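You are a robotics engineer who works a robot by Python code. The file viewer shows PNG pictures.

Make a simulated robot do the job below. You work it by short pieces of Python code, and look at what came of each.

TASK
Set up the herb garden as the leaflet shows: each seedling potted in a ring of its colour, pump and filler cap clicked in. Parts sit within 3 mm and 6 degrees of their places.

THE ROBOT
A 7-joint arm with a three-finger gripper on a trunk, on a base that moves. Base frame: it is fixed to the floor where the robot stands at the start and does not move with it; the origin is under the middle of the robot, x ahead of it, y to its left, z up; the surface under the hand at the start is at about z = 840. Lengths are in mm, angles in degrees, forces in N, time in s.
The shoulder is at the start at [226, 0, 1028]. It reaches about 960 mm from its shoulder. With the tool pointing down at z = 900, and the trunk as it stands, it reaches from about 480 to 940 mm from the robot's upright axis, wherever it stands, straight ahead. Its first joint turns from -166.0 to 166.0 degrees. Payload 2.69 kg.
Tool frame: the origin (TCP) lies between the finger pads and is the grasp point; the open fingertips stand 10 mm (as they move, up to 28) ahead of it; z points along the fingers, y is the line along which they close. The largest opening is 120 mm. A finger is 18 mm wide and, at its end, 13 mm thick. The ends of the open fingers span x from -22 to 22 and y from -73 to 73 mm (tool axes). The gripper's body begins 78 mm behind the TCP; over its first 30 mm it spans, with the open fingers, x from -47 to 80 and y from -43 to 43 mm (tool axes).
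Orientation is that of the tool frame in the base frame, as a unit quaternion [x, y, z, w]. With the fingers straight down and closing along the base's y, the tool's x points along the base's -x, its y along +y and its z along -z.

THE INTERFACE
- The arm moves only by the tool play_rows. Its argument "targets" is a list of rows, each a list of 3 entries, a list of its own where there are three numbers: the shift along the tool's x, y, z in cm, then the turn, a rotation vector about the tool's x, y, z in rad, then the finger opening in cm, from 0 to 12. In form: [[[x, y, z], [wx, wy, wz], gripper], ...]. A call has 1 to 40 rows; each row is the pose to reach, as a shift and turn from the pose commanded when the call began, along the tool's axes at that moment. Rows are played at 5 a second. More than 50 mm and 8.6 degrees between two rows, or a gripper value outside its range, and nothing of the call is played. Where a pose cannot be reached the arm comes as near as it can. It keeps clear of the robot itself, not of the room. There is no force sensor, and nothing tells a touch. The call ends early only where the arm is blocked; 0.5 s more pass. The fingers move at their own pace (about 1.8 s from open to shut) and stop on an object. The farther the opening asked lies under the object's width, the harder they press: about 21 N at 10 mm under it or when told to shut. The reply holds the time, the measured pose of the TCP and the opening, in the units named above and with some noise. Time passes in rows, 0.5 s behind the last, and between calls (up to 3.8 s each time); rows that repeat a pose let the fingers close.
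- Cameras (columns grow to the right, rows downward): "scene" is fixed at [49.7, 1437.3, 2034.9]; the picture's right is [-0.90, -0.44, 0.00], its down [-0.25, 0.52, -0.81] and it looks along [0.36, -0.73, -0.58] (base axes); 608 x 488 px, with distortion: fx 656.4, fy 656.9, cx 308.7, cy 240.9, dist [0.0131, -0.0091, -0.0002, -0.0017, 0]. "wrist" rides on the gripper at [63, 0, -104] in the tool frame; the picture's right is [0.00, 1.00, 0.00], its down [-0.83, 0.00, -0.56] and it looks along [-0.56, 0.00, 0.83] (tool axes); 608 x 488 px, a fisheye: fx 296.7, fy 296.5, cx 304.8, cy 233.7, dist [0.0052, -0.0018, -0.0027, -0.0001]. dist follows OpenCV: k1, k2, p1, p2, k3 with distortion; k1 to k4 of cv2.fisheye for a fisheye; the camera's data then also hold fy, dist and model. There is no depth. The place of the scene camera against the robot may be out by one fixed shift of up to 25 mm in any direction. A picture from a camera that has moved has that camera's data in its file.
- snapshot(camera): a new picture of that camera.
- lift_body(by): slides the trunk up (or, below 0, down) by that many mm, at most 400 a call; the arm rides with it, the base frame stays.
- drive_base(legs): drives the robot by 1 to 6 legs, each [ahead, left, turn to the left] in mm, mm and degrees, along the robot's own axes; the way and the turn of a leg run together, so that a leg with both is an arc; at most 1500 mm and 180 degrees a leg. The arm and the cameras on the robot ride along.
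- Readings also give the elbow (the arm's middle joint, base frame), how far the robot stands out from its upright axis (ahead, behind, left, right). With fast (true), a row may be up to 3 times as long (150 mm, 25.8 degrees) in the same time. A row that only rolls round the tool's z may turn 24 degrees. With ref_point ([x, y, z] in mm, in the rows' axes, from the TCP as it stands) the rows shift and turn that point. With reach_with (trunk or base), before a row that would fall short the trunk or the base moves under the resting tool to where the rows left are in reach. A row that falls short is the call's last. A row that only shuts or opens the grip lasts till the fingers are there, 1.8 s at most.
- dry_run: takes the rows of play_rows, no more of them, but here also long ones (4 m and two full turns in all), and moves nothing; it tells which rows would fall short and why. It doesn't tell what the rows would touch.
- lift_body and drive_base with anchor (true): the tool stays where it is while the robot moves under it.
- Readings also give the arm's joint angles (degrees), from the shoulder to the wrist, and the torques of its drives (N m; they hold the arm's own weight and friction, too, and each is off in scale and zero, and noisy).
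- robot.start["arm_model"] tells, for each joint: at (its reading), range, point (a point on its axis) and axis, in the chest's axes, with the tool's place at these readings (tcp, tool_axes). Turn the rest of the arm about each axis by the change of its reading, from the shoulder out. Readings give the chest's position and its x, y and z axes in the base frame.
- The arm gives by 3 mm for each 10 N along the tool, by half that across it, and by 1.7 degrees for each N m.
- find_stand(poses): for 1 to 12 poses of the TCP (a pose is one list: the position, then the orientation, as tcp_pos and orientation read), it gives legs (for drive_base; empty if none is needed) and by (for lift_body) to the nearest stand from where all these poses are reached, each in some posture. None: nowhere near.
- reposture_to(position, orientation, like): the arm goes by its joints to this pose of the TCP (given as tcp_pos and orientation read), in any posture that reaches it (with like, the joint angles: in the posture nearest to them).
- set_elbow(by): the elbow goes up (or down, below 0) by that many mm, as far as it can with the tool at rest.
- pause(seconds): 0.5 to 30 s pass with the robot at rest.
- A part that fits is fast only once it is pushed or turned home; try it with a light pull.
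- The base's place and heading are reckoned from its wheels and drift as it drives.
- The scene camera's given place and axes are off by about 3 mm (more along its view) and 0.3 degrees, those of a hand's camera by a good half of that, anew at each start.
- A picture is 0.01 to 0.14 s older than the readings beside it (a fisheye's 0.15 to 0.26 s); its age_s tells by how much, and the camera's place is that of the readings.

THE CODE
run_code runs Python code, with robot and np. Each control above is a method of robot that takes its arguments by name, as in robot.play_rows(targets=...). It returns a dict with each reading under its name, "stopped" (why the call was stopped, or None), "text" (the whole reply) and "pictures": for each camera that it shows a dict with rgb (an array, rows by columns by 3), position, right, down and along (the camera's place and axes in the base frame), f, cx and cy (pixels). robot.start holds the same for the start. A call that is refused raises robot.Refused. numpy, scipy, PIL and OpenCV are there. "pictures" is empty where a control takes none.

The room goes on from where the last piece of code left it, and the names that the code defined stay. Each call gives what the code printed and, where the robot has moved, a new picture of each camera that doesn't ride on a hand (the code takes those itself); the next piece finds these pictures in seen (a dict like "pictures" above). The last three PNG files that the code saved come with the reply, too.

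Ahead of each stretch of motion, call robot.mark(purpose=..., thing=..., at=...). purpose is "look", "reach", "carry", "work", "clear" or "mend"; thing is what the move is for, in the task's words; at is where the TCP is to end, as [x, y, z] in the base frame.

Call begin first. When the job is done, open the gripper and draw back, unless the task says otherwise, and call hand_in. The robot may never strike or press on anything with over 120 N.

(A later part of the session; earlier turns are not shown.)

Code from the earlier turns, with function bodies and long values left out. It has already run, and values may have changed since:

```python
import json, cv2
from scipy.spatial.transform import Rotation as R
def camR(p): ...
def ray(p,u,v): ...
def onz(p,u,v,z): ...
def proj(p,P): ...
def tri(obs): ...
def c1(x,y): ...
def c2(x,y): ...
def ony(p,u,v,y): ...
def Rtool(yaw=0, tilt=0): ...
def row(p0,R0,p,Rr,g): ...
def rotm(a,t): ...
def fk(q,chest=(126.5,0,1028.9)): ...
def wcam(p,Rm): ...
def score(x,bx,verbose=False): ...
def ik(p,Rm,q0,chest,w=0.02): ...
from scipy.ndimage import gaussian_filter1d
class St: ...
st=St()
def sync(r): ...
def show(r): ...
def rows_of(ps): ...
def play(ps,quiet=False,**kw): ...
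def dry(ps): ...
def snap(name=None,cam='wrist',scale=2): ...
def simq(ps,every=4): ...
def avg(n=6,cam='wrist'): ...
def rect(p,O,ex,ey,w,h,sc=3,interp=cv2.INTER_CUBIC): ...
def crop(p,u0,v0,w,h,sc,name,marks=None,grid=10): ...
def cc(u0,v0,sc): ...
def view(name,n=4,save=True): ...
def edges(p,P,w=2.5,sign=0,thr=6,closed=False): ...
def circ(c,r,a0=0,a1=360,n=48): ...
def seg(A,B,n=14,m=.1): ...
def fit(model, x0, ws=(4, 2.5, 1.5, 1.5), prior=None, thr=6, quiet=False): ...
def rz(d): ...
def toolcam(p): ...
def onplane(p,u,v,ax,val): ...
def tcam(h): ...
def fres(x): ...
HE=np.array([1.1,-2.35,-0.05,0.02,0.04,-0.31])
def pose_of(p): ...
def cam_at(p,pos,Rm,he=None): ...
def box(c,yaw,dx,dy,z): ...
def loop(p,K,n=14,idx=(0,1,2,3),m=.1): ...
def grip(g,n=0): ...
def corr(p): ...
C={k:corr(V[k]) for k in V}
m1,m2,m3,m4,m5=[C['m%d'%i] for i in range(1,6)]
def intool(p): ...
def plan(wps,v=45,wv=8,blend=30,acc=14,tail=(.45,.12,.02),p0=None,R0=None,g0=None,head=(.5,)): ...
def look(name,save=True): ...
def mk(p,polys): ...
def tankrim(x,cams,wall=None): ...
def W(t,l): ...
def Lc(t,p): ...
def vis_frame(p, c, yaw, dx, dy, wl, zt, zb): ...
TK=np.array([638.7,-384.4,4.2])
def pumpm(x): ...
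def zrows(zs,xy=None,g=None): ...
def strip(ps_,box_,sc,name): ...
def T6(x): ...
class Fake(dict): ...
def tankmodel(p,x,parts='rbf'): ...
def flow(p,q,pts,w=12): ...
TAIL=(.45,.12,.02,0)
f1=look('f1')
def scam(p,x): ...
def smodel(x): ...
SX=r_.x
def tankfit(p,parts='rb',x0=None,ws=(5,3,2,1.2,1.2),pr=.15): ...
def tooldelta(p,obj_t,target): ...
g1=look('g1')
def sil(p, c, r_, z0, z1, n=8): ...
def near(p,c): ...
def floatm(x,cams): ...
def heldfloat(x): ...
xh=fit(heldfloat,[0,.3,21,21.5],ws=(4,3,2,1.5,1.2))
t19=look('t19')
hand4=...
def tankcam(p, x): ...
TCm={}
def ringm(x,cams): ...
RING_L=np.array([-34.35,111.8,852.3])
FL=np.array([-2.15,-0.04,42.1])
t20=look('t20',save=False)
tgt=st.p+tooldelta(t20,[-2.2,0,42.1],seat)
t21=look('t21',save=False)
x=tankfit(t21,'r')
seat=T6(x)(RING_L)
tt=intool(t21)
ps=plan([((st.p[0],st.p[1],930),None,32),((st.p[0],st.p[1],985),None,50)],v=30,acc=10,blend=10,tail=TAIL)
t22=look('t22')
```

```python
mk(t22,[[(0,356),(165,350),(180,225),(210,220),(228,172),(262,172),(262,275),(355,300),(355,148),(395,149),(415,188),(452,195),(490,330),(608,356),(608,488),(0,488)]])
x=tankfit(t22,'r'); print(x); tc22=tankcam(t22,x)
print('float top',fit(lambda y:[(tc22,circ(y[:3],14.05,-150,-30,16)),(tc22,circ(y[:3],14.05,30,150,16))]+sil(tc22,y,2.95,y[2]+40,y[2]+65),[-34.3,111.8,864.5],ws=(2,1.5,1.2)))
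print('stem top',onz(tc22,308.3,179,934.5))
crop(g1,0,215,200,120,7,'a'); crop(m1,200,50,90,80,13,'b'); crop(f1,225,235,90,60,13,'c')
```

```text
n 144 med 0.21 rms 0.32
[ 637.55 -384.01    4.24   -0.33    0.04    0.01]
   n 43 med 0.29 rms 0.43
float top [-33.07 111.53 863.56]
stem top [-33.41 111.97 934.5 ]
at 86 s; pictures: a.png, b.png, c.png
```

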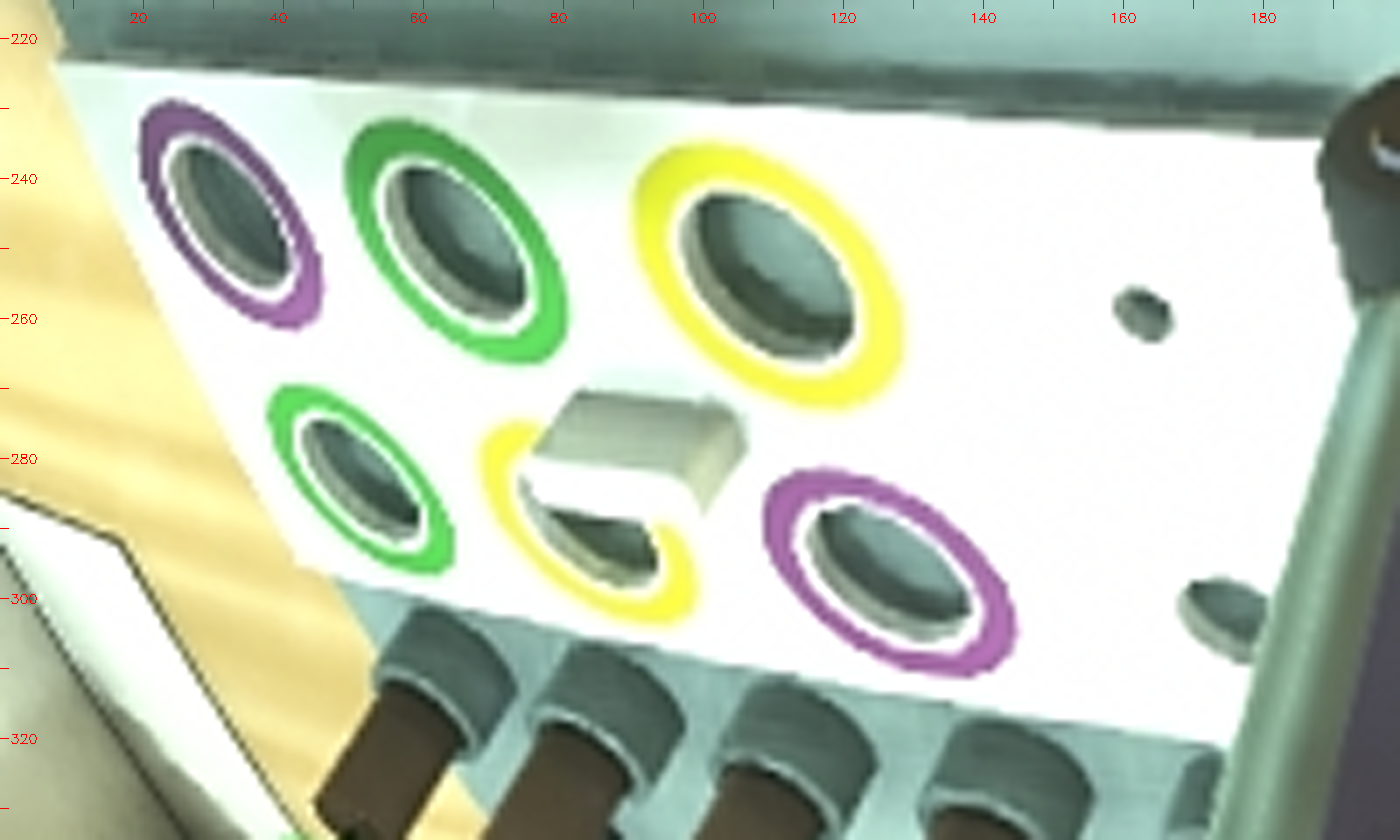

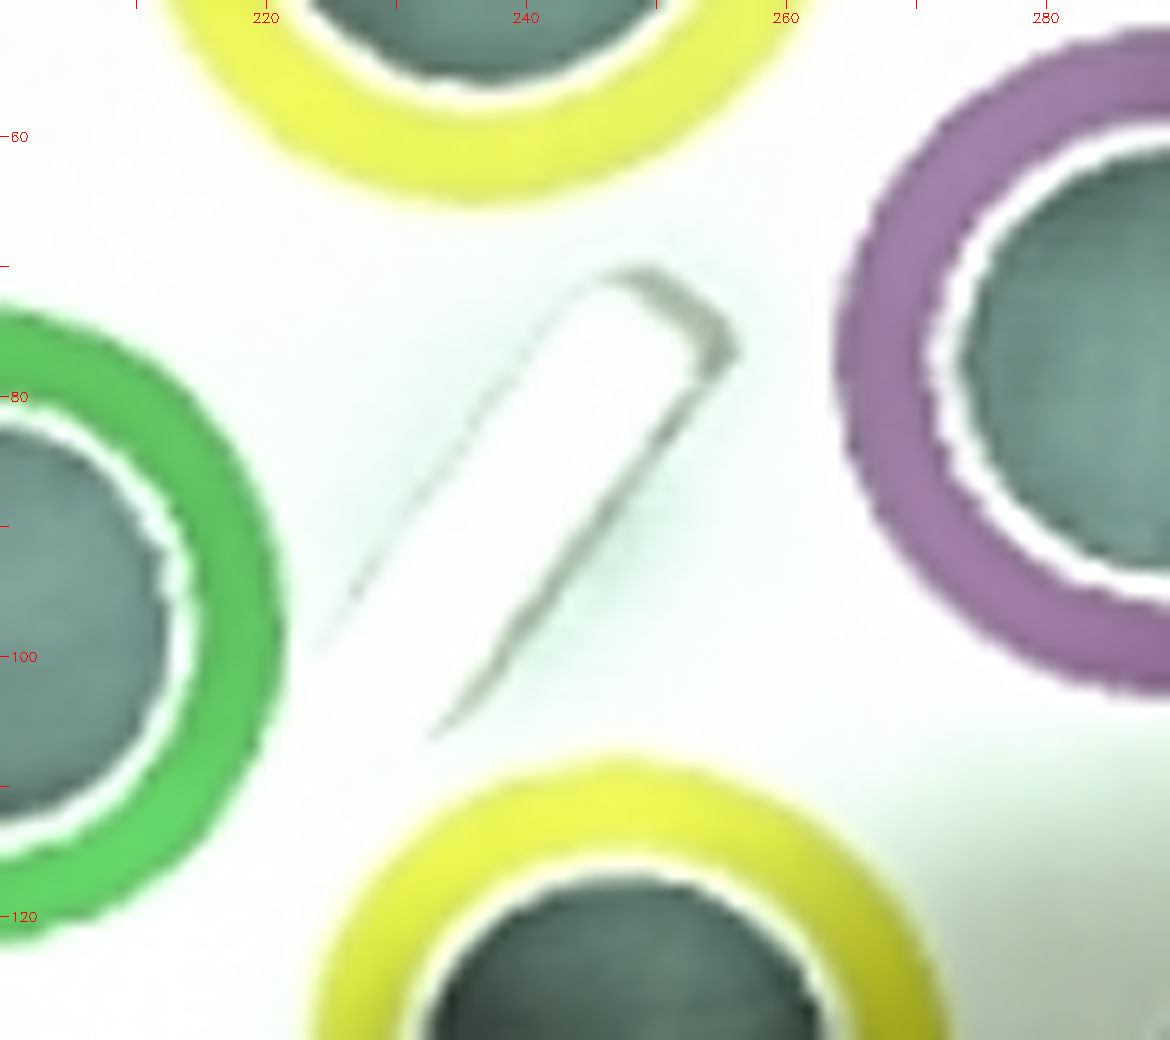

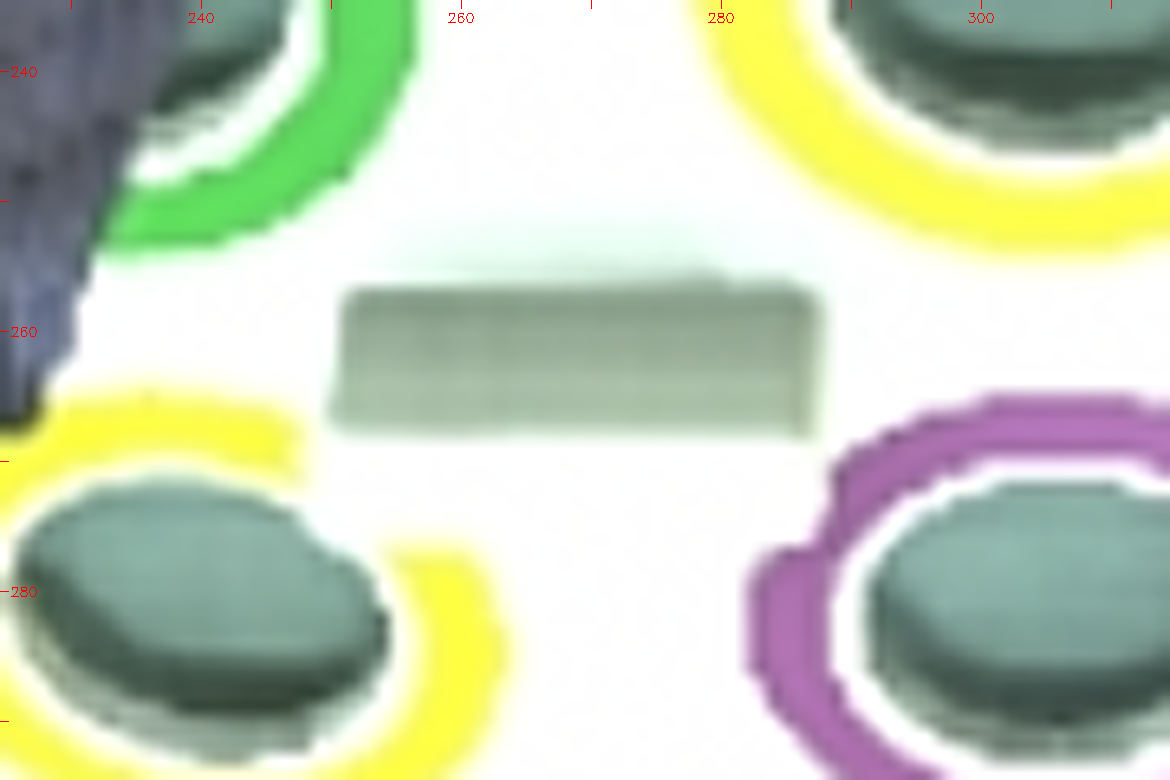

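```python
def handmask(op,extra=0):
    # rough outline of the hand in the wrist picture at a given opening
    m=np.zeros((488,608),np.uint8); tc=tcam(HE); y=op/2; zt=-35.4+np.sqrt(63.6**2-(y-15.2)**2)
    def hull(P): cv2.fillConvexPoly(m,cv2.convexHull(np.round(proj(tc,P)).astype(np.int32)),1)
    for sg,xs in ((-1,[(-10,10)]),(1,[(3,23),(-23,-3)])):
        for x0,x1 in xs:
            hull([(x_,sg*yy,z_) for x_ in (x0,x1) for yy in (y-1,y+14) for z_ in (zt+1,zt-46)])
            hull([(x_,sg*yy,z_) for x_ in (x0,x1) for yy in (y+4,y+21) for z_ in (zt-43,zt-61)])
            hull([(x_,sg*yy,z_) for x_ in (x0,x1) for yy,z_ in ((y+3,zt-56),(y+21,zt-56),(17,-84),(40,-84))])
    m[352:]=1; m[328:,440:520]=1
    m=cv2.dilate(m,np.ones((5+extra,5+extra),np.uint8)); return m>0
for k in ('m1','m2','f1','g1'): C[k]['mask']=handmask(C[k]['open'])
def DK(x): 
    Rm=rz(x[2])@R.from_rotvec(np.radians([x[4],x[5],0])).as_matrix()
    return lambda L:np.array(L,float)@Rm.T+[x[0],x[1],x[3]]
DG=dict(xs=34.1,y1=-107,y2=-36,y3=38.5,yh=112,hx=68,hy=150)
def deckmodel(p,x,G=None,parts='rhe'):
    G=G or DG; T=DK(x); o=[]
    if 'r' in parts:
        for sx in (-1,1):
            for k in ('y1','y2','y3'): o.append((p,T(circ([sx*G['xs'],G[k],0],27.2,n=40))))
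    if 'h' in parts:
        for c_,r_ in (([G['xs'],G['yh'],0],11.4),([-G['xs'],G['yh'],0],5.4)):
            o.append((p,T(circ(c_,r_,n=20))))
    if 'e' in parts:
        K=box([0,0],0,2*G['hx'],2*G['hy'],0)
        o+=[(p,T(seg(K[i],K[(i+1)%4],20,.05))) for i in range(4)]
    return o
cams=[C[k] for k in ('m1','m2','f1','g1')]
keys=['xs','y1','y2','y3','hx','hy']
def dm(x):
    G=dict(DG); G.update(zip(keys,x[:6])); o=[]
    for i,p in enumerate(cams): o+=deckmodel(p,[*x[6+4*i:10+4*i],0,0],G)
    return o
x0=[DG[k] for k in keys]+[716.2,255.5,1.33,860.8]+[717.7,253.4,1.33,860.8]*3
xd=fit(dm,x0,ws=(3,2.5,2,1.2,1.2),prior=[99]*6+[99,99,99,1.5]*4); print(dict(zip(keys,xd[:6].round(2)))); print(xd[6:].reshape(4,4)); DG.update(zip(keys,xd[:6]))
crop(m1,110,0,300,240,4,'a',[i[1] for i in deckmodel(m1,[*xd[6:10],0,0])])
def deckcam(p,x):
    Rm=rz(x[2])@R.from_rotvec(np.radians([x[4],x[5],0])).as_matrix(); d=dict(p)
    d['position']=Rm.T@(np.array(p['position'])-[x[0],x[1],x[3]]); d['right'],d['down'],d['along']=camR(p)@Rm; return d
dc=[deckcam(p,[*xd[6+4*i:10+4*i],0,0]) for i,p in enumerate(cams)]
hf=cc(225,235,13); hm=cc(200,50,13); hg=cc(0,215,7)
A_=onz(dc[2],*hf(343,288),0); B_=onz(dc[2],*hf(822,288),0); print('handle base',A_,B_,'top',onplane(dc[2],*hf(570,434),0,A_[0]),'far top',onz(dc[2],*hf(780,547),19))
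print([onz(dc[0],*hm(*q),0) for q in [(640,262),(742,350),(430,742)]],[onz(dc[3],*hg(*q),0) for q in [(580,390),(725,402),(748,445)]],onplane(dc[3],*hg(600,460),0,A_[0]))
```

```text
n 1078 med 0.14 rms 0.23
{'xs': np.float64(34.07), 'y1': np.float64(-105.53), 'y2': np.float64(-35.51), 'y3': np.float64(39.73), 'hx': np.float64(68.21), 'hy': np.float64(150.31)}
[[716.12 254.17   1.35 860.82]
 [717.63 251.75   1.3  860.2 ]
 [716.38 252.07   1.03 862.15]
 [716.37 250.41   0.98 863.  ]]
handle base [ -3.96 -17.7    0.  ] [-3.78 21.11  0.  ] top [-3.96  2.63 18.14] far top [ 6.91 18.19 19.  ]
[array([-5.24, 20.7 ,  0.  ]), array([ 5.67, 19.63,  0.  ]), array([  4.08, -21.47,   0.  ])] [array([ -3.42, -17.56,   0.  ]), array([-5.5 , 19.18,  0.  ]), array([ 4.33, 20.27,  0.  ])] [-3.96 -0.63 16.84]
at 86 s; pictures: a.png
```

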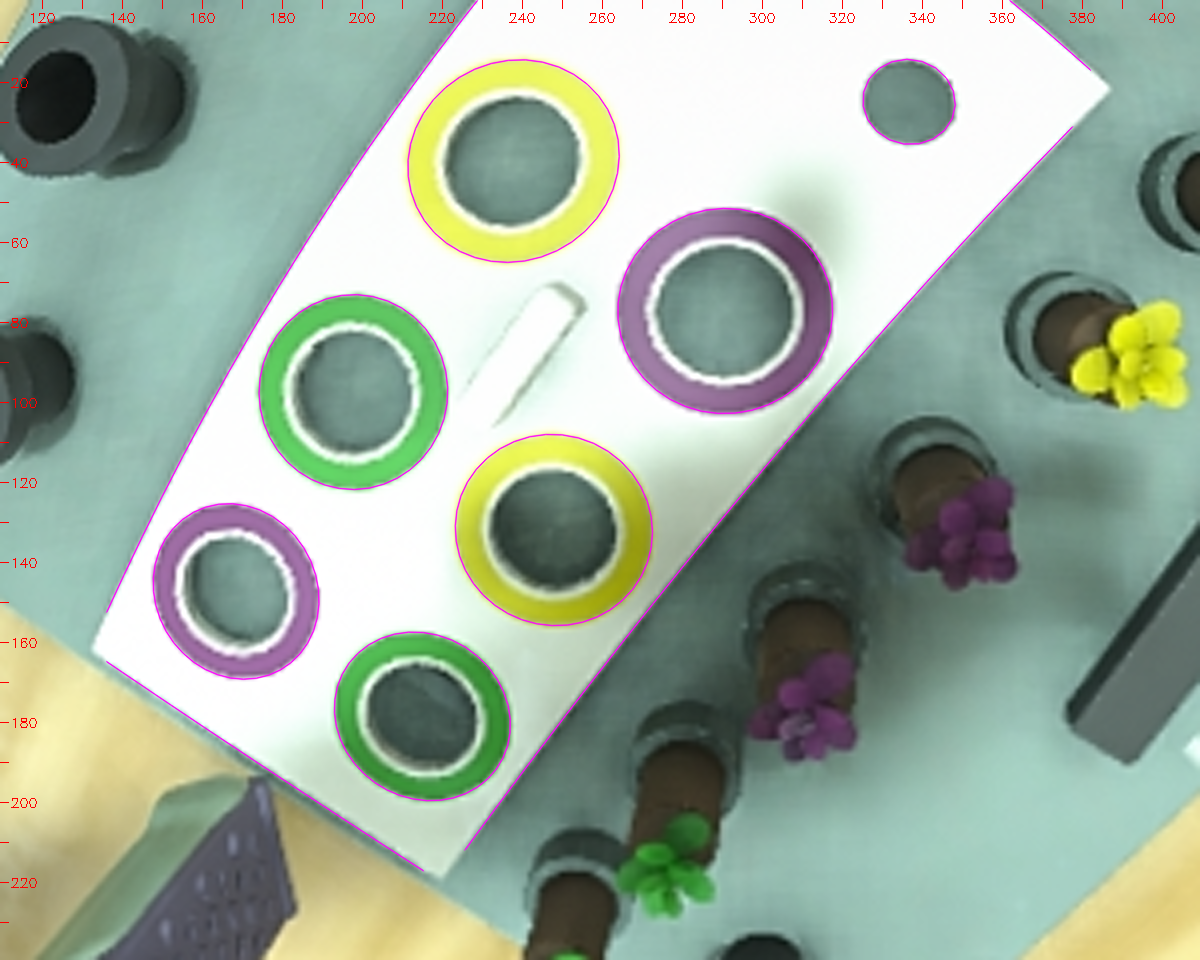

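```python
robot.mark(purpose='reach',thing='deck',at=[716.5,252,892])
ps=plan([((640,-120,1000),Rtool(25),45),((714,215,985),Rtool(86),32),((716.5,251,945),Rtool(91.2),30)],tail=TAIL); print(len(ps),dry(ps))
r=play(ps); d1=look('d1'); d1['mask']=handmask(d1['open'])
x=fit(lambda x:deckmodel(d1,x),[716.5,252,1.2,861.5,0,0],ws=(5,3,2,1.2,1.2),prior=[99,99,99,99,.2,.2]); print(x)
crop(d1,0,0,608,370,2,'a',[i[1] for i in deckmodel(d1,x)])
```

```text
20 every row is in reach
t 90.1 tcp [715.9, 251.6, 944.8] err [-0.6  0.6 -0.2] rot [-0.24 -0.08 -0.07] open 29.9 stopped None
  q [42.2, 108.1, -77.5, 115.1, 111.4, -93.4, -15.6] tau [0.9, 14.27, 10.46, 0.28, 0.1, -0.01, 0.03] base [90.9, 120.1, 0.2] chest [219.0, 118.4, 1029.1]
d1 snap-cmd [-0.53 -0.26 -0.22] [-0.39 -0.12 -0.11]
   n 200 med 0.19 rms 0.27
[716.41 250.8    0.97 862.14  -0.35   0.04]
at 90 s; pictures: scene, v.png, a.png
```

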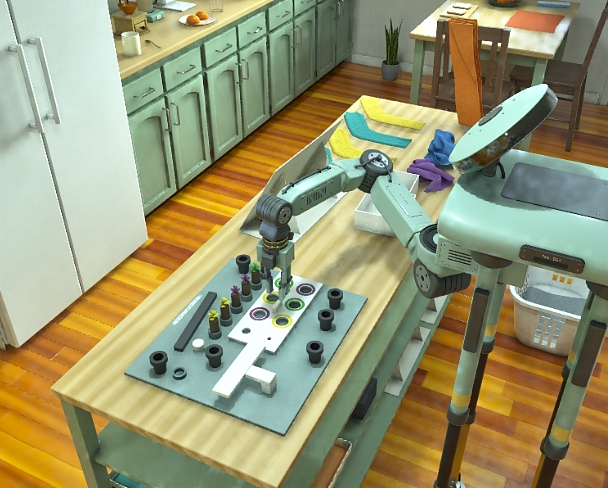

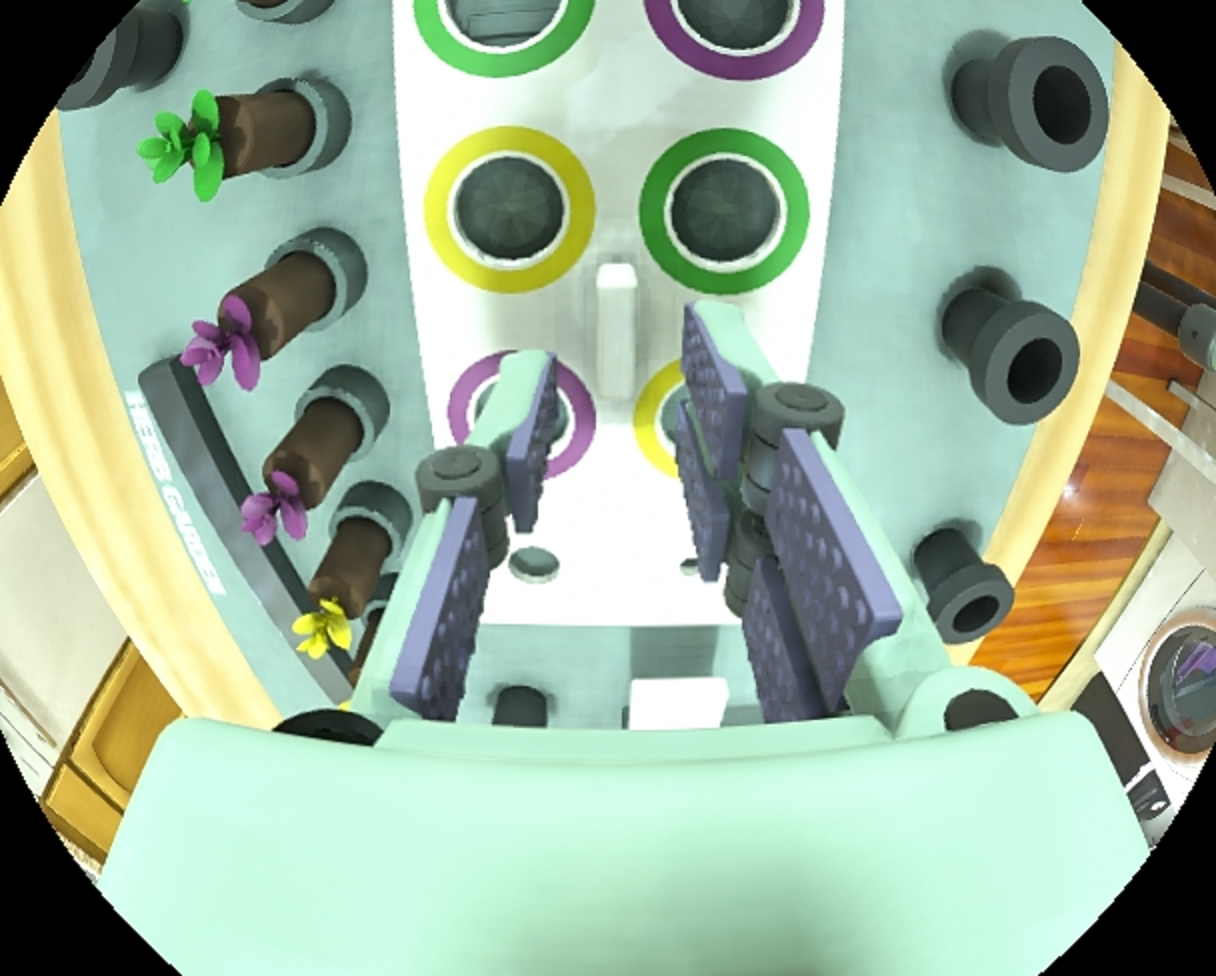

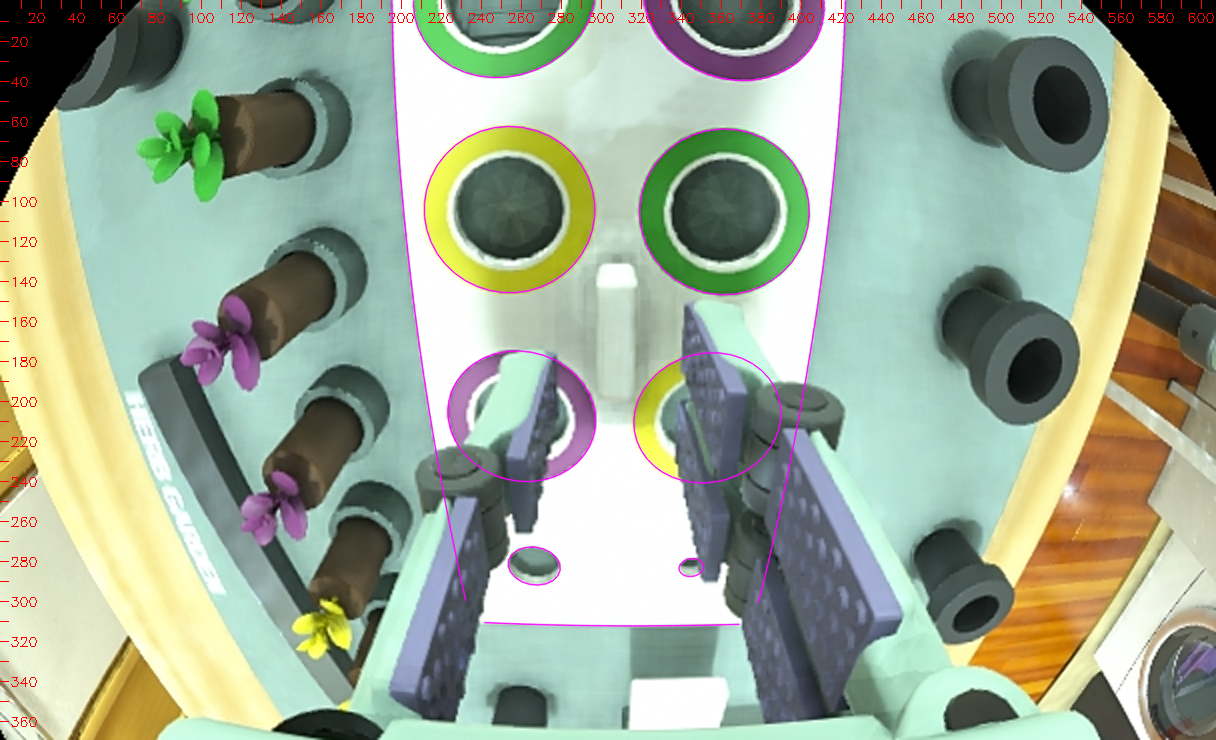

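```python
xdk=x; tgt=st.p+tooldelta(d1,[1.5,0,31],DK(xdk)([0,0,0])); print(tgt)
ps=plan([((tgt[0],tgt[1],920),Rtool(91.1),None),(tgt,None,24)],v=25,acc=10,blend=8,tail=(.4,.1)); r=play(ps,quiet=True)
r=grip(0,1); d2=look('d2',save=False)
def levelcam(p,yaw):
    # the camera in a frame that rides with the hand: origin TCP, z up, axes as if the tool stood at this yaw
    return cam_at(p,np.zeros(3),Rtool(yaw).as_matrix())
def deck_in_hand(p,x0):
    q=levelcam(p,90); q['mask']=handmask(p['open']); return fit(lambda x:deckmodel(q,x),x0,ws=(5,3,2,1.2,1.2)),q
xh2,q=deck_in_hand(d2,[0,-1.5,0,-31,0,0]); print(xh2)
crop(q,0,0,608,370,2,'a',[i[1] for i in deckmodel(q,xh2)])
```

```text
[716.85 252.77 893.35]
t 92.7 tcp [715.4, 253.2, 892.5] err [-1.45  0.43 -0.85] rot [-0.24 -0.08  0.03] open 12.0 stopped None
  q [41.8, 104.8, -83.2, 117.9, 106.1, -89.2, -14.3] tau [0.47, 14.86, 10.72, 0.46, 0.07, -0.02, -0.02] base [90.9, 120.1, 0.2] chest [218.5, 117.5, 1029.4]
d2 snap-cmd [-0.78  0.87 -1.03] [-0.44 -0.1  -0.14]
   n 136 med 0.33 rms 0.42
[  0.13  -1.09  -0.12 -30.05   0.37   0.09]
at 93 s; pictures: scene, a.png
```

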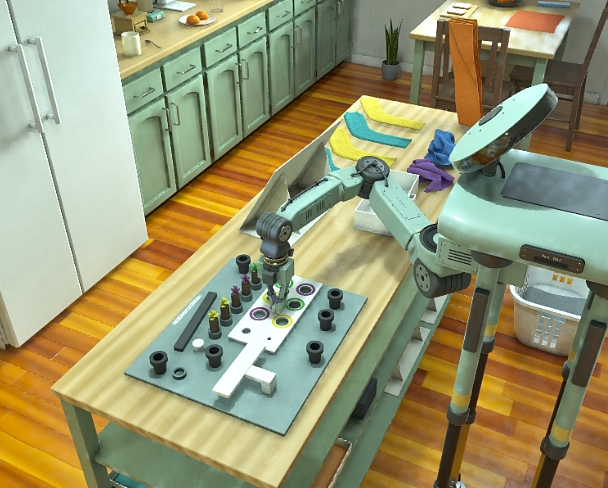

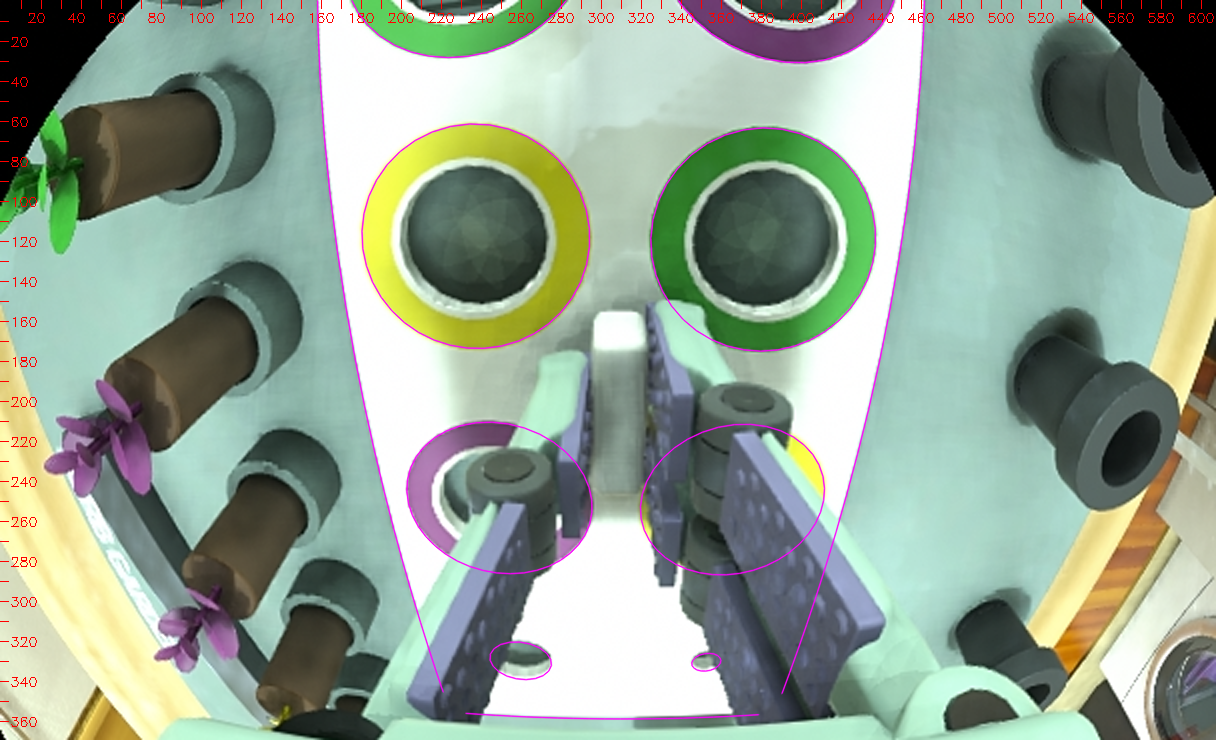

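```python
robot.mark(purpose='carry',thing='deck',at=[638,-382,942])
ps=plan([((716.5,252.5,975),None,None),((685,20,1000),Rtool(93),None),((666,-380,988),Rtool(94.2),None)],v=38,acc=11,tail=TAIL); print(len(ps),dry(ps))
r=play(ps); d3=look('d3'); xh3,q=deck_in_hand(d3,xh2); print(xh3)
```

```text
27 every row is in reach
t 98.2 tcp [663.1, -379.5, 988.3] err [-2.9  0.5  0.3] rot [-0.07 -0.25 -0.23] open 12.0 stopped None
  q [90.8, 105.2, -80.3, 68.3, 100.9, -104.1, -113.9] tau [0.57, 23.39, 10.99, 1.83, 0.11, 0.01, 0.06] base [90.9, 120.1, 0.2] chest [219.2, 117.6, 1027.3]
d3 snap-cmd [-2.4  -0.32 -1.05] [-0.12 -0.26 -0.26]
   n 136 med 0.33 rms 0.42
[  0.13  -1.13  -0.07 -29.83   0.56   0.25]
at 98 s; pictures: scene, v.png
```

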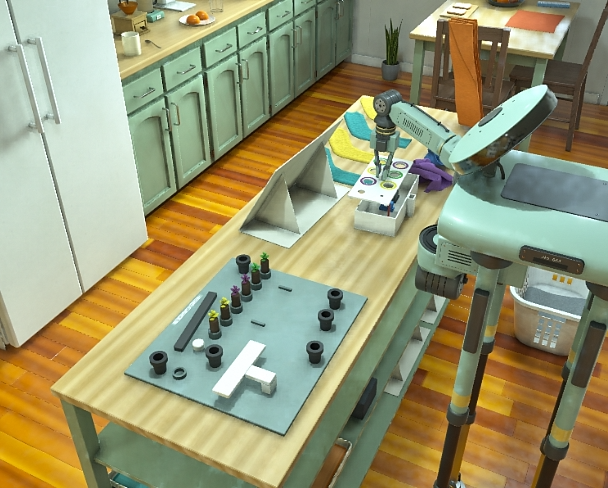

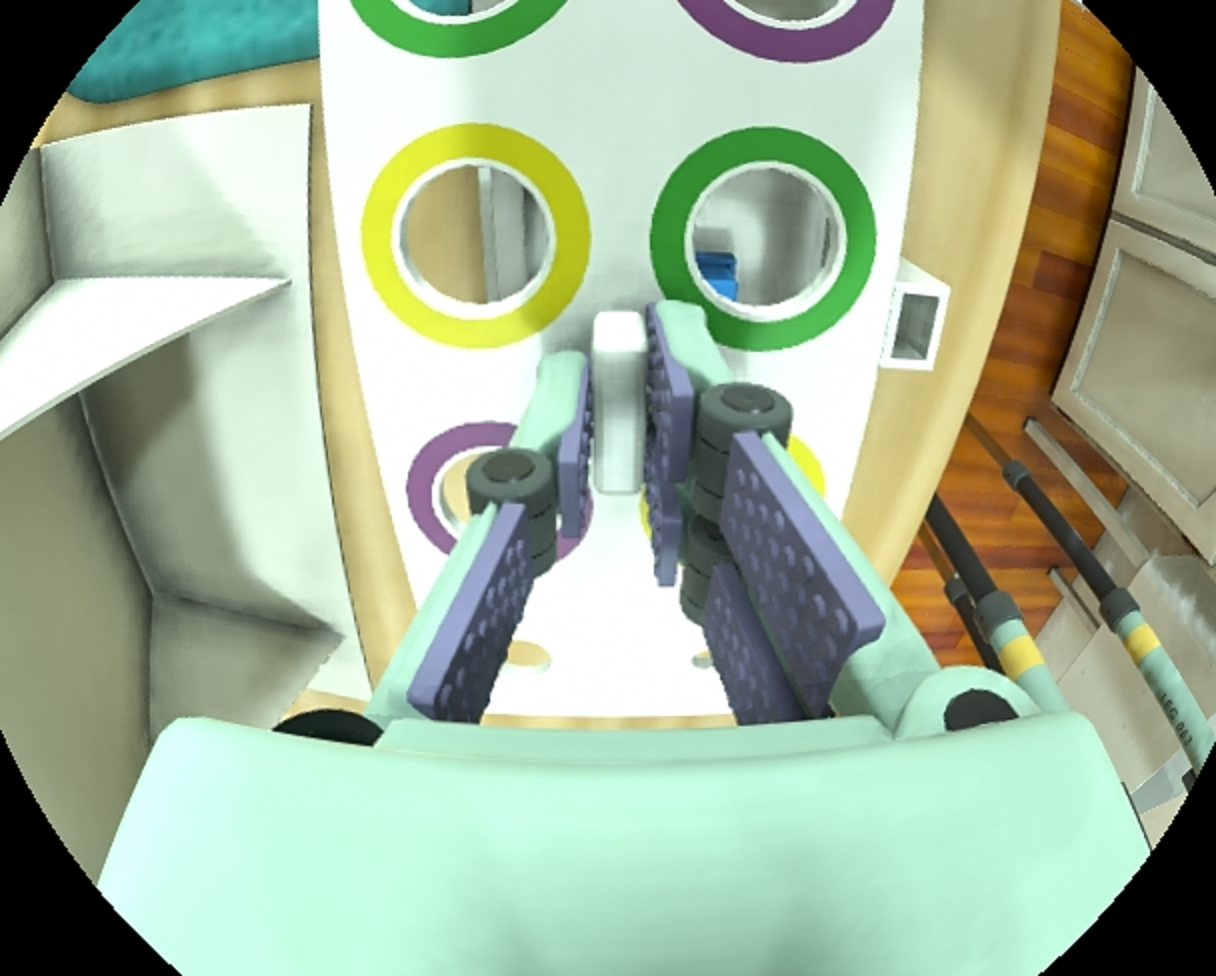

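```python
TCm['t22']=tc22; TCm['t20']=tankcam(t20,tankfit(t20,'r')); 
def sockm(p,x,T=lambda L:np.array(L,float)):
    Ki=box([x[0],x[1]],0,x[3],x[4],x[2]); Ko=box([x[0],x[1]],0,x[3]+2*x[5],x[4]+2*x[5],x[2])
    return [(p,T(i[1]),1) for i in loop(p,Ki,n=10,m=.15)]+[(p,T(i[1]),-1) for i in loop(p,Ko,n=10,idx=(0,1,3),m=.15)]
cs_=[TCm[k] for k in ('t2','t13','t14','t15','t19','t20','t22')]
xs=fit(lambda x:sum([sockm(p,x) for p in cs_],[]),[-79.7,0,907.7,15,25,4],ws=(2.5,2,1.2,1.2)); print('socket',xs)
for k in ('t2','t13','t14','t15','t19','t20','t22'): print(k,fit(lambda x:sockm(TCm[k],[*x,*xs[2:]]),xs[:2],ws=(2,1.2),quiet=True))
SN=scam(avg(6,'scene'),SX); crop(SN,335,150,100,100,11,'a')
crop(d3,410,100,90,110,9,'b',[i[1] for i in sockm(d3,xs,T6([*TK,0,0,0]))])
```

```text
n 64 med 0.22 rms 0.33
   n 433 med 0.21 rms 0.3
socket [-79.43  -0.03 908.48  14.91  24.85   3.86]
t2 [-79.39  -0.04]
t13 [-79.33   0.23]
t14 [-79.47  -0.12]
t15 [-79.32  -0.08]
t19 [-79.55  -0.2 ]
t20 [-79.52  -0.01]
t22 [-79.45   0.31]
at 98 s; pictures: a.png, b.png
```

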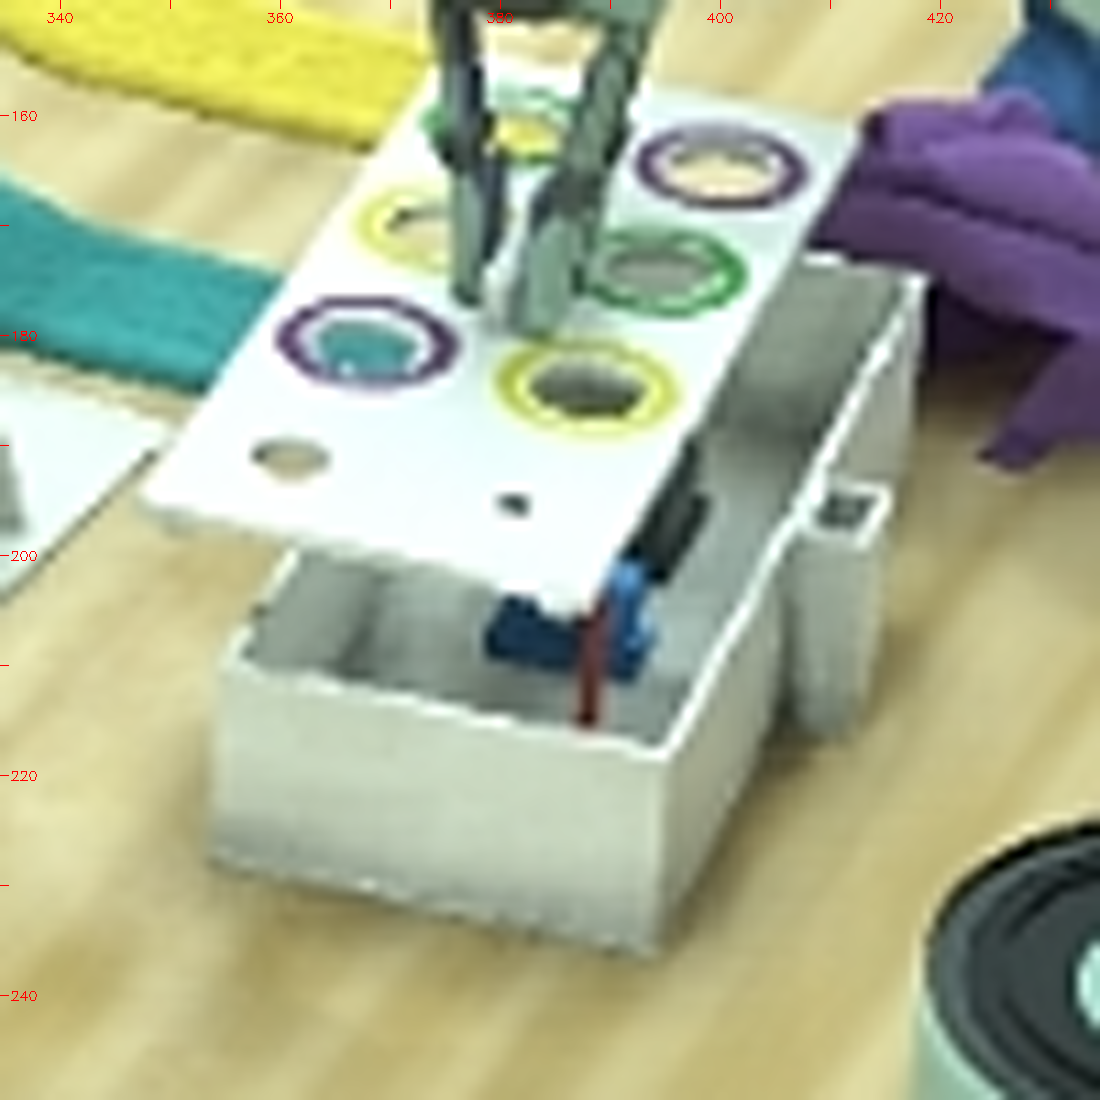

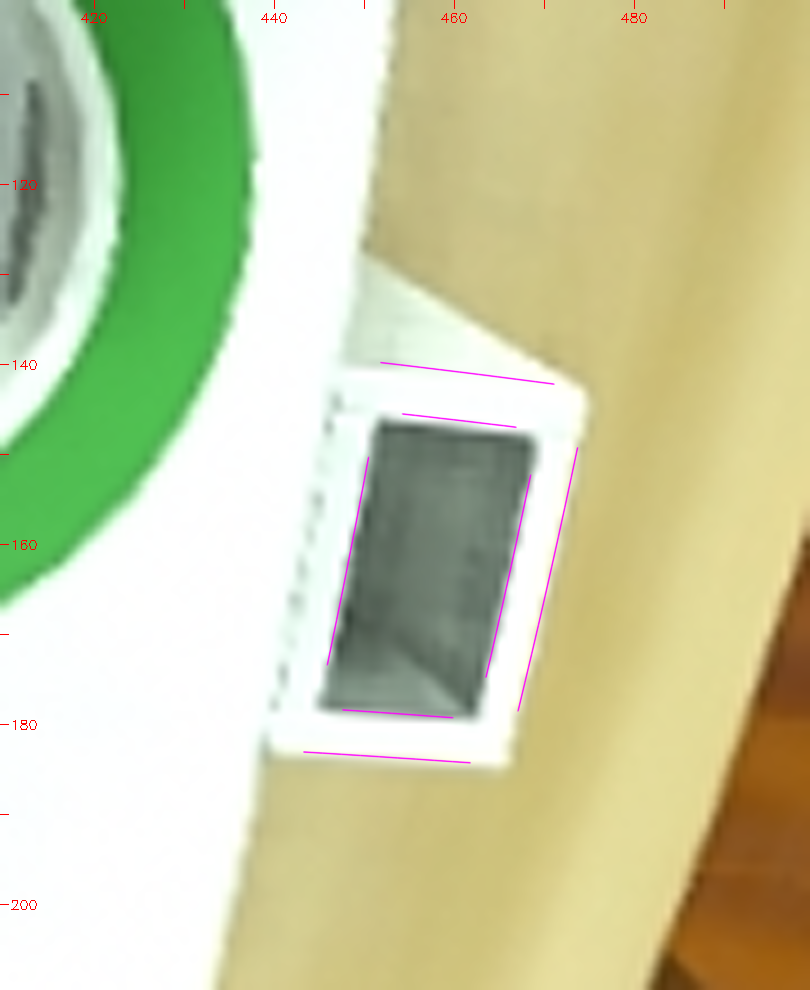

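```python
def deckmask(p,xh,holes=True):
    q=levelcam(p,90); T=DK(xh); m=np.zeros((488,608),np.uint8)
    K=box([0,0],0,139,303,0); P=np.concatenate([seg(K[i],K[(i+1)%4],40,0) for i in range(4)])
    cv2.fillPoly(m,[np.round(proj(q,T(P))).astype(np.int32)],1)
    if holes:
        for sx in(-1,1):
            for k in('y1','y2','y3'): cv2.fillPoly(m,[np.round(proj(q,T(circ([sx*DG['xs'],DG[k],-2],14.3)))).astype(np.int32)],0)
    return (m>0)|handmask(p['open'])
def tank_by_socket(p,xh,x0=None):
    p['mask']=deckmask(p,xh); x0=[*TK,0] if x0 is None else x0
    def md(x):
        y=[*x,0,0]; return sockm(p,xs,T6(y))+[(p,T6(y)(seg([xx,-150,907.7],[xx,150,907.7],150,0)),sg) for xx,sg in ((67.95,1),(64.05,-1),(-67.95,-1),(-64.05,1))]
    x=fit(md,x0,ws=(4,2.5,1.5,1.2),prior=[99,99,.08,.7]); return np.r_[x,0,0],md(x)
def deck_world(p,xh):
    M=p['tR']@Rtool(90).as_matrix().T
    c=p['tp']+M@[xh[0],xh[1],xh[3]]; ey=M@rz(xh[2])@[0,1,0]; return c,np.degrees(np.arctan2(-ey[0],ey[1]))
x,md=tank_by_socket(d3,xh3); print(x); c,yw=deck_world(d3,xh3); print(c,yw)
dl=np.array([x[0],x[1],907.7+x[3]+4])-c; print(dl)
tgt=st.p+dl; Rn=R.from_euler('z',x[2]-yw,degrees=True)*st.R
ps=plan([((tgt[0]+3,tgt[1],tgt[2]+40),Rn,None),((tgt[0],tgt[1],tgt[2]+31),Rn,None)],v=20,acc=9,blend=8,tail=TAIL); r=play(ps); d4=look('d4',save=False)
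xh4,q=deck_in_hand(d4,xh3); print(xh4)
x,md=tank_by_socket(d4,xh4); print(x); c,yw=deck_world(d4,xh4); print(c,yw,'to go',np.array([x[0],x[1],907.7+x[3]+4])-c)
crop(d4,160,40,350,320,3,'a',[i[1] for i in md[:7]])
```

```text
n 91 med 0.13 rms 0.27
[ 638.3  -383.8     4.24   -0.52    0.      0.  ]
[ 663.95 -381.51  957.12] 3.866196519668056
[-25.65  -2.29 -45.94]
t 99.9 tcp [638.6, -381.0, 972.1] err [-1.75  1.29 -0.96] rot [-0.07 -0.25 -0.12] open 12.0 stopped None
  q [95.2, 103.4, -79.4, 73.4, 100.1, -103.4, -113.8] tau [0.13, 22.38, 11.22, 1.55, 0.02, 0.03, 0.01] base [90.9, 120.1, 0.2] chest [219.2, 117.6, 1027.3]
d4 snap-cmd [ 0.17 -0.57  1.36] [-0.23 -0.28 -0.16]
   n 136 med 0.36 rms 0.42
[  0.13  -1.1   -0.11 -30.04   0.39  -0.  ]
   n 17 med 0.06 rms 0.12
[ 638.94 -385.46    4.2     0.01    0.      0.  ]
[ 640.88 -384.07  944.39] 4.309507489967446 to go [ -1.94  -1.39 -32.68]
at 100 s; pictures: scene, a.png
```

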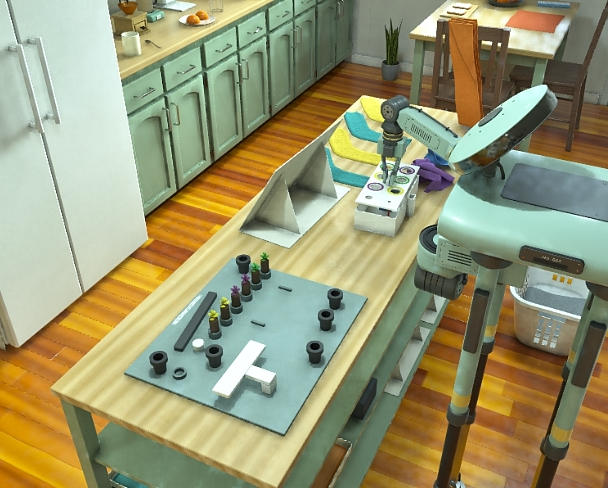

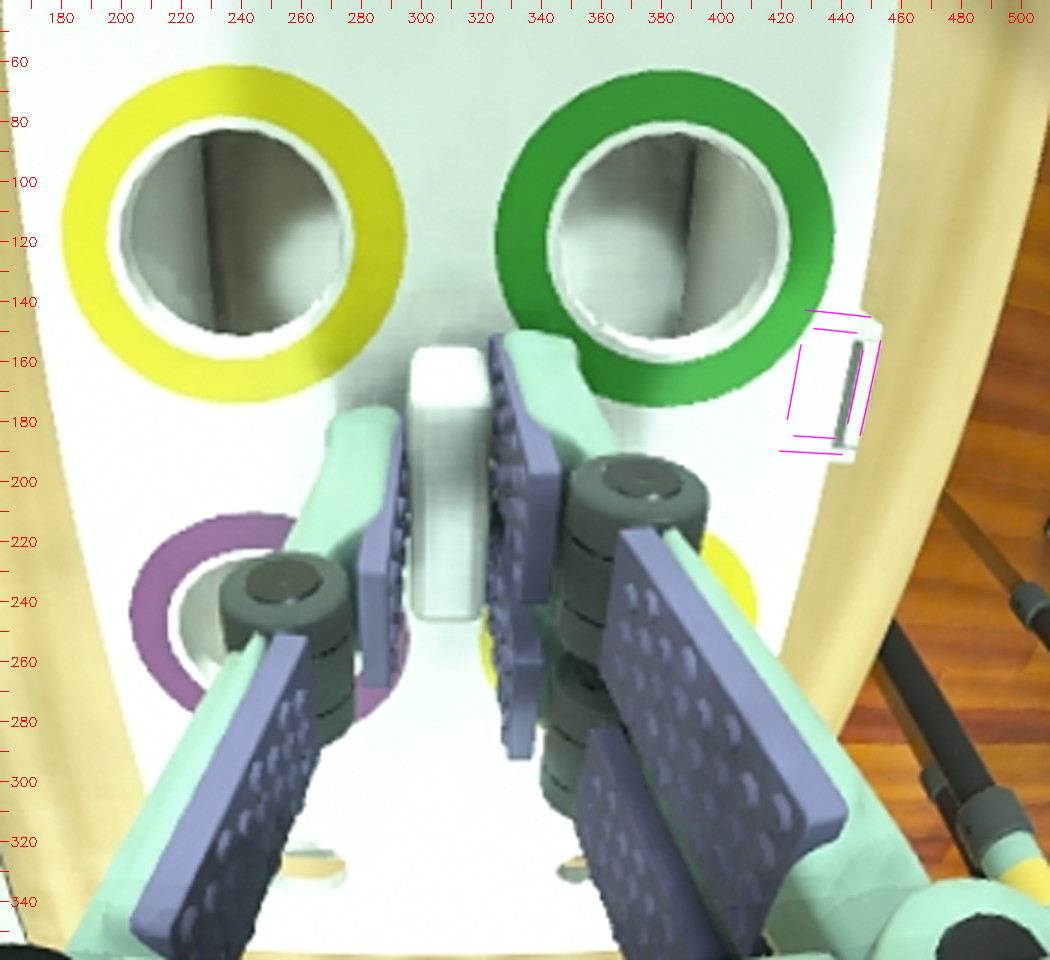

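```python
crop(d4,425,135,40,70,16,'a',grid=5)
def sockm2(p,T):
    x=xs; xi=x[0]-x[3]/2; xo=xi-x[5]; yi=x[4]/2; yo=yi+x[5]; z=x[2]
    return [(p,T(seg([xi,-yi,z],[xi,yi,z],12,.12))),(p,T(seg([xo,-yo,z],[xo,yo,z],12,.12))),
            (p,T(seg([xi+.8,yi,z],[xi+1.6,yi,z],5,0))),(p,T(seg([xi+.8,-yi,z],[xi+1.6,-yi,z],5,0))),(p,T(seg([xo+1,yo,z],[xo+4.5,yo,z],6,0)))]
d4.pop('mask')
for zz in (-1,0,1):
    x=fit(lambda x:sockm2(d4,T6([x[0],x[1],4.23,zz,0,0])),[638.9,-383.8],ws=(2,1.5,1.2)); print(zz,x,'to go',np.array([x[0],x[1],907.7+zz+4])-c)
```

```text
n 40 med 0.14 rms 0.28
-1 [ 638.31 -382.99] to go [ -2.57   1.08 -33.69]
   n 40 med 0.14 rms 0.22
0 [ 638.88 -383.39] to go [ -2.     0.68 -32.69]
   n 40 med 0.13 rms 0.19
1 [ 639.46 -383.77] to go [ -1.43   0.3  -31.69]
at 100 s; pictures: a.png
```

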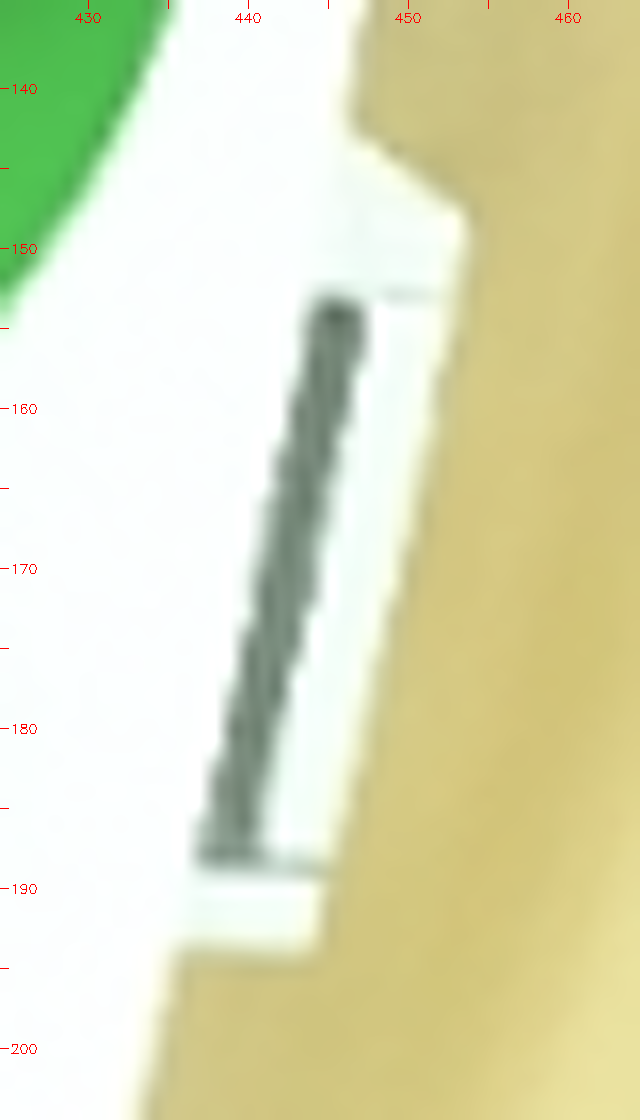

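```python
def floorx(p):
    o=[]
    for v in (105,115,125,135):
        row=[]
        for u0,u1 in ((205,260),(360,412)):
            pr=gaussian_filter1d(p['lin'][v-3:v+4,u0:u1].mean((0,2)),.7); i=np.argmin(pr[3:-3])+3
            u=u0+i+.5*(pr[i-1]-pr[i+1])/(pr[i-1]-2*pr[i]+pr[i+1]); row.append(Lc(TK,onz(p,u,v,843.3))[0])
        o.append(row)
    return np.array(o)
fx=floorx(d4); print(fx, fx.mean(), 'deck in tank frame',Lc(TK,c))
```

```text
[[ 64.66 -61.84]
 [ 64.62 -61.89]
 [ 64.55 -63.41]
 [ 64.39 -64.57]] 0.8126642551989862 deck in tank frame [  2.2    0.17 944.39]
at 100 s; pictures: none, as the robot has not moved
```

```python
xy=st.p[:2]+[-1.6,0.4]; z0=st.p[2]
r=play(zrows(z0+np.array([-1,-4,-9,-15,-20,-22,-22.5,-22.5]),xy)); d5=look('d5',save=False)
xh5,q=deck_in_hand(d5,xh4); print(xh5); c,yw=deck_world(d5,xh5); print(c,yw)
d5['mask']=deckmask(d5,xh5)
x=fit(lambda x:sockm(d5,xs,T6([x[0],x[1],4.23,x[2],0,0])),[638.9,-383.6,0.3],ws=(2.5,1.5,1.2),prior=[99,99,1]); print(x,'to go',np.array([x[0],x[1],911.7+x[2]])-c)
crop(d5,330,60,160,290,4,'a',[i[1] for i in sockm(d5,xs,T6([x[0],x[1],4.23,x[2],0,0]))])
SN=scam(avg(6,'scene'),SX); crop(SN,335,150,100,100,11,'b')
```

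```text
t 101.6 tcp [638.6, -381.5, 950.2] err [-0.15  0.39 -0.36] rot [-0.07 -0.25 -0.12] open 12.0 stopped None
  q [96.2, 102.0, -80.9, 75.6, 99.5, -101.3, -113.1] tau [0.77, 22.27, 11.54, 1.66, 0.06, 0.01, -0.01] base [90.9, 120.1, 0.2] chest [219.1, 115.4, 1027.7]
d5 snap-cmd [-0.45  0.06  1.57] [-0.22 -0.28 -0.24]
   n 135 med 0.35 rms 0.42
[  0.13  -1.12  -0.09 -29.94   0.48   0.11]
[ 638.66 -383.05  922.2 ] 4.247250617946965
   n 48 med 0.16 rms 0.21
[ 638.69 -383.68    0.9 ] to go [ 0.03 -0.63 -9.6 ]
at 102 s; pictures: scene, a.png, b.png
```

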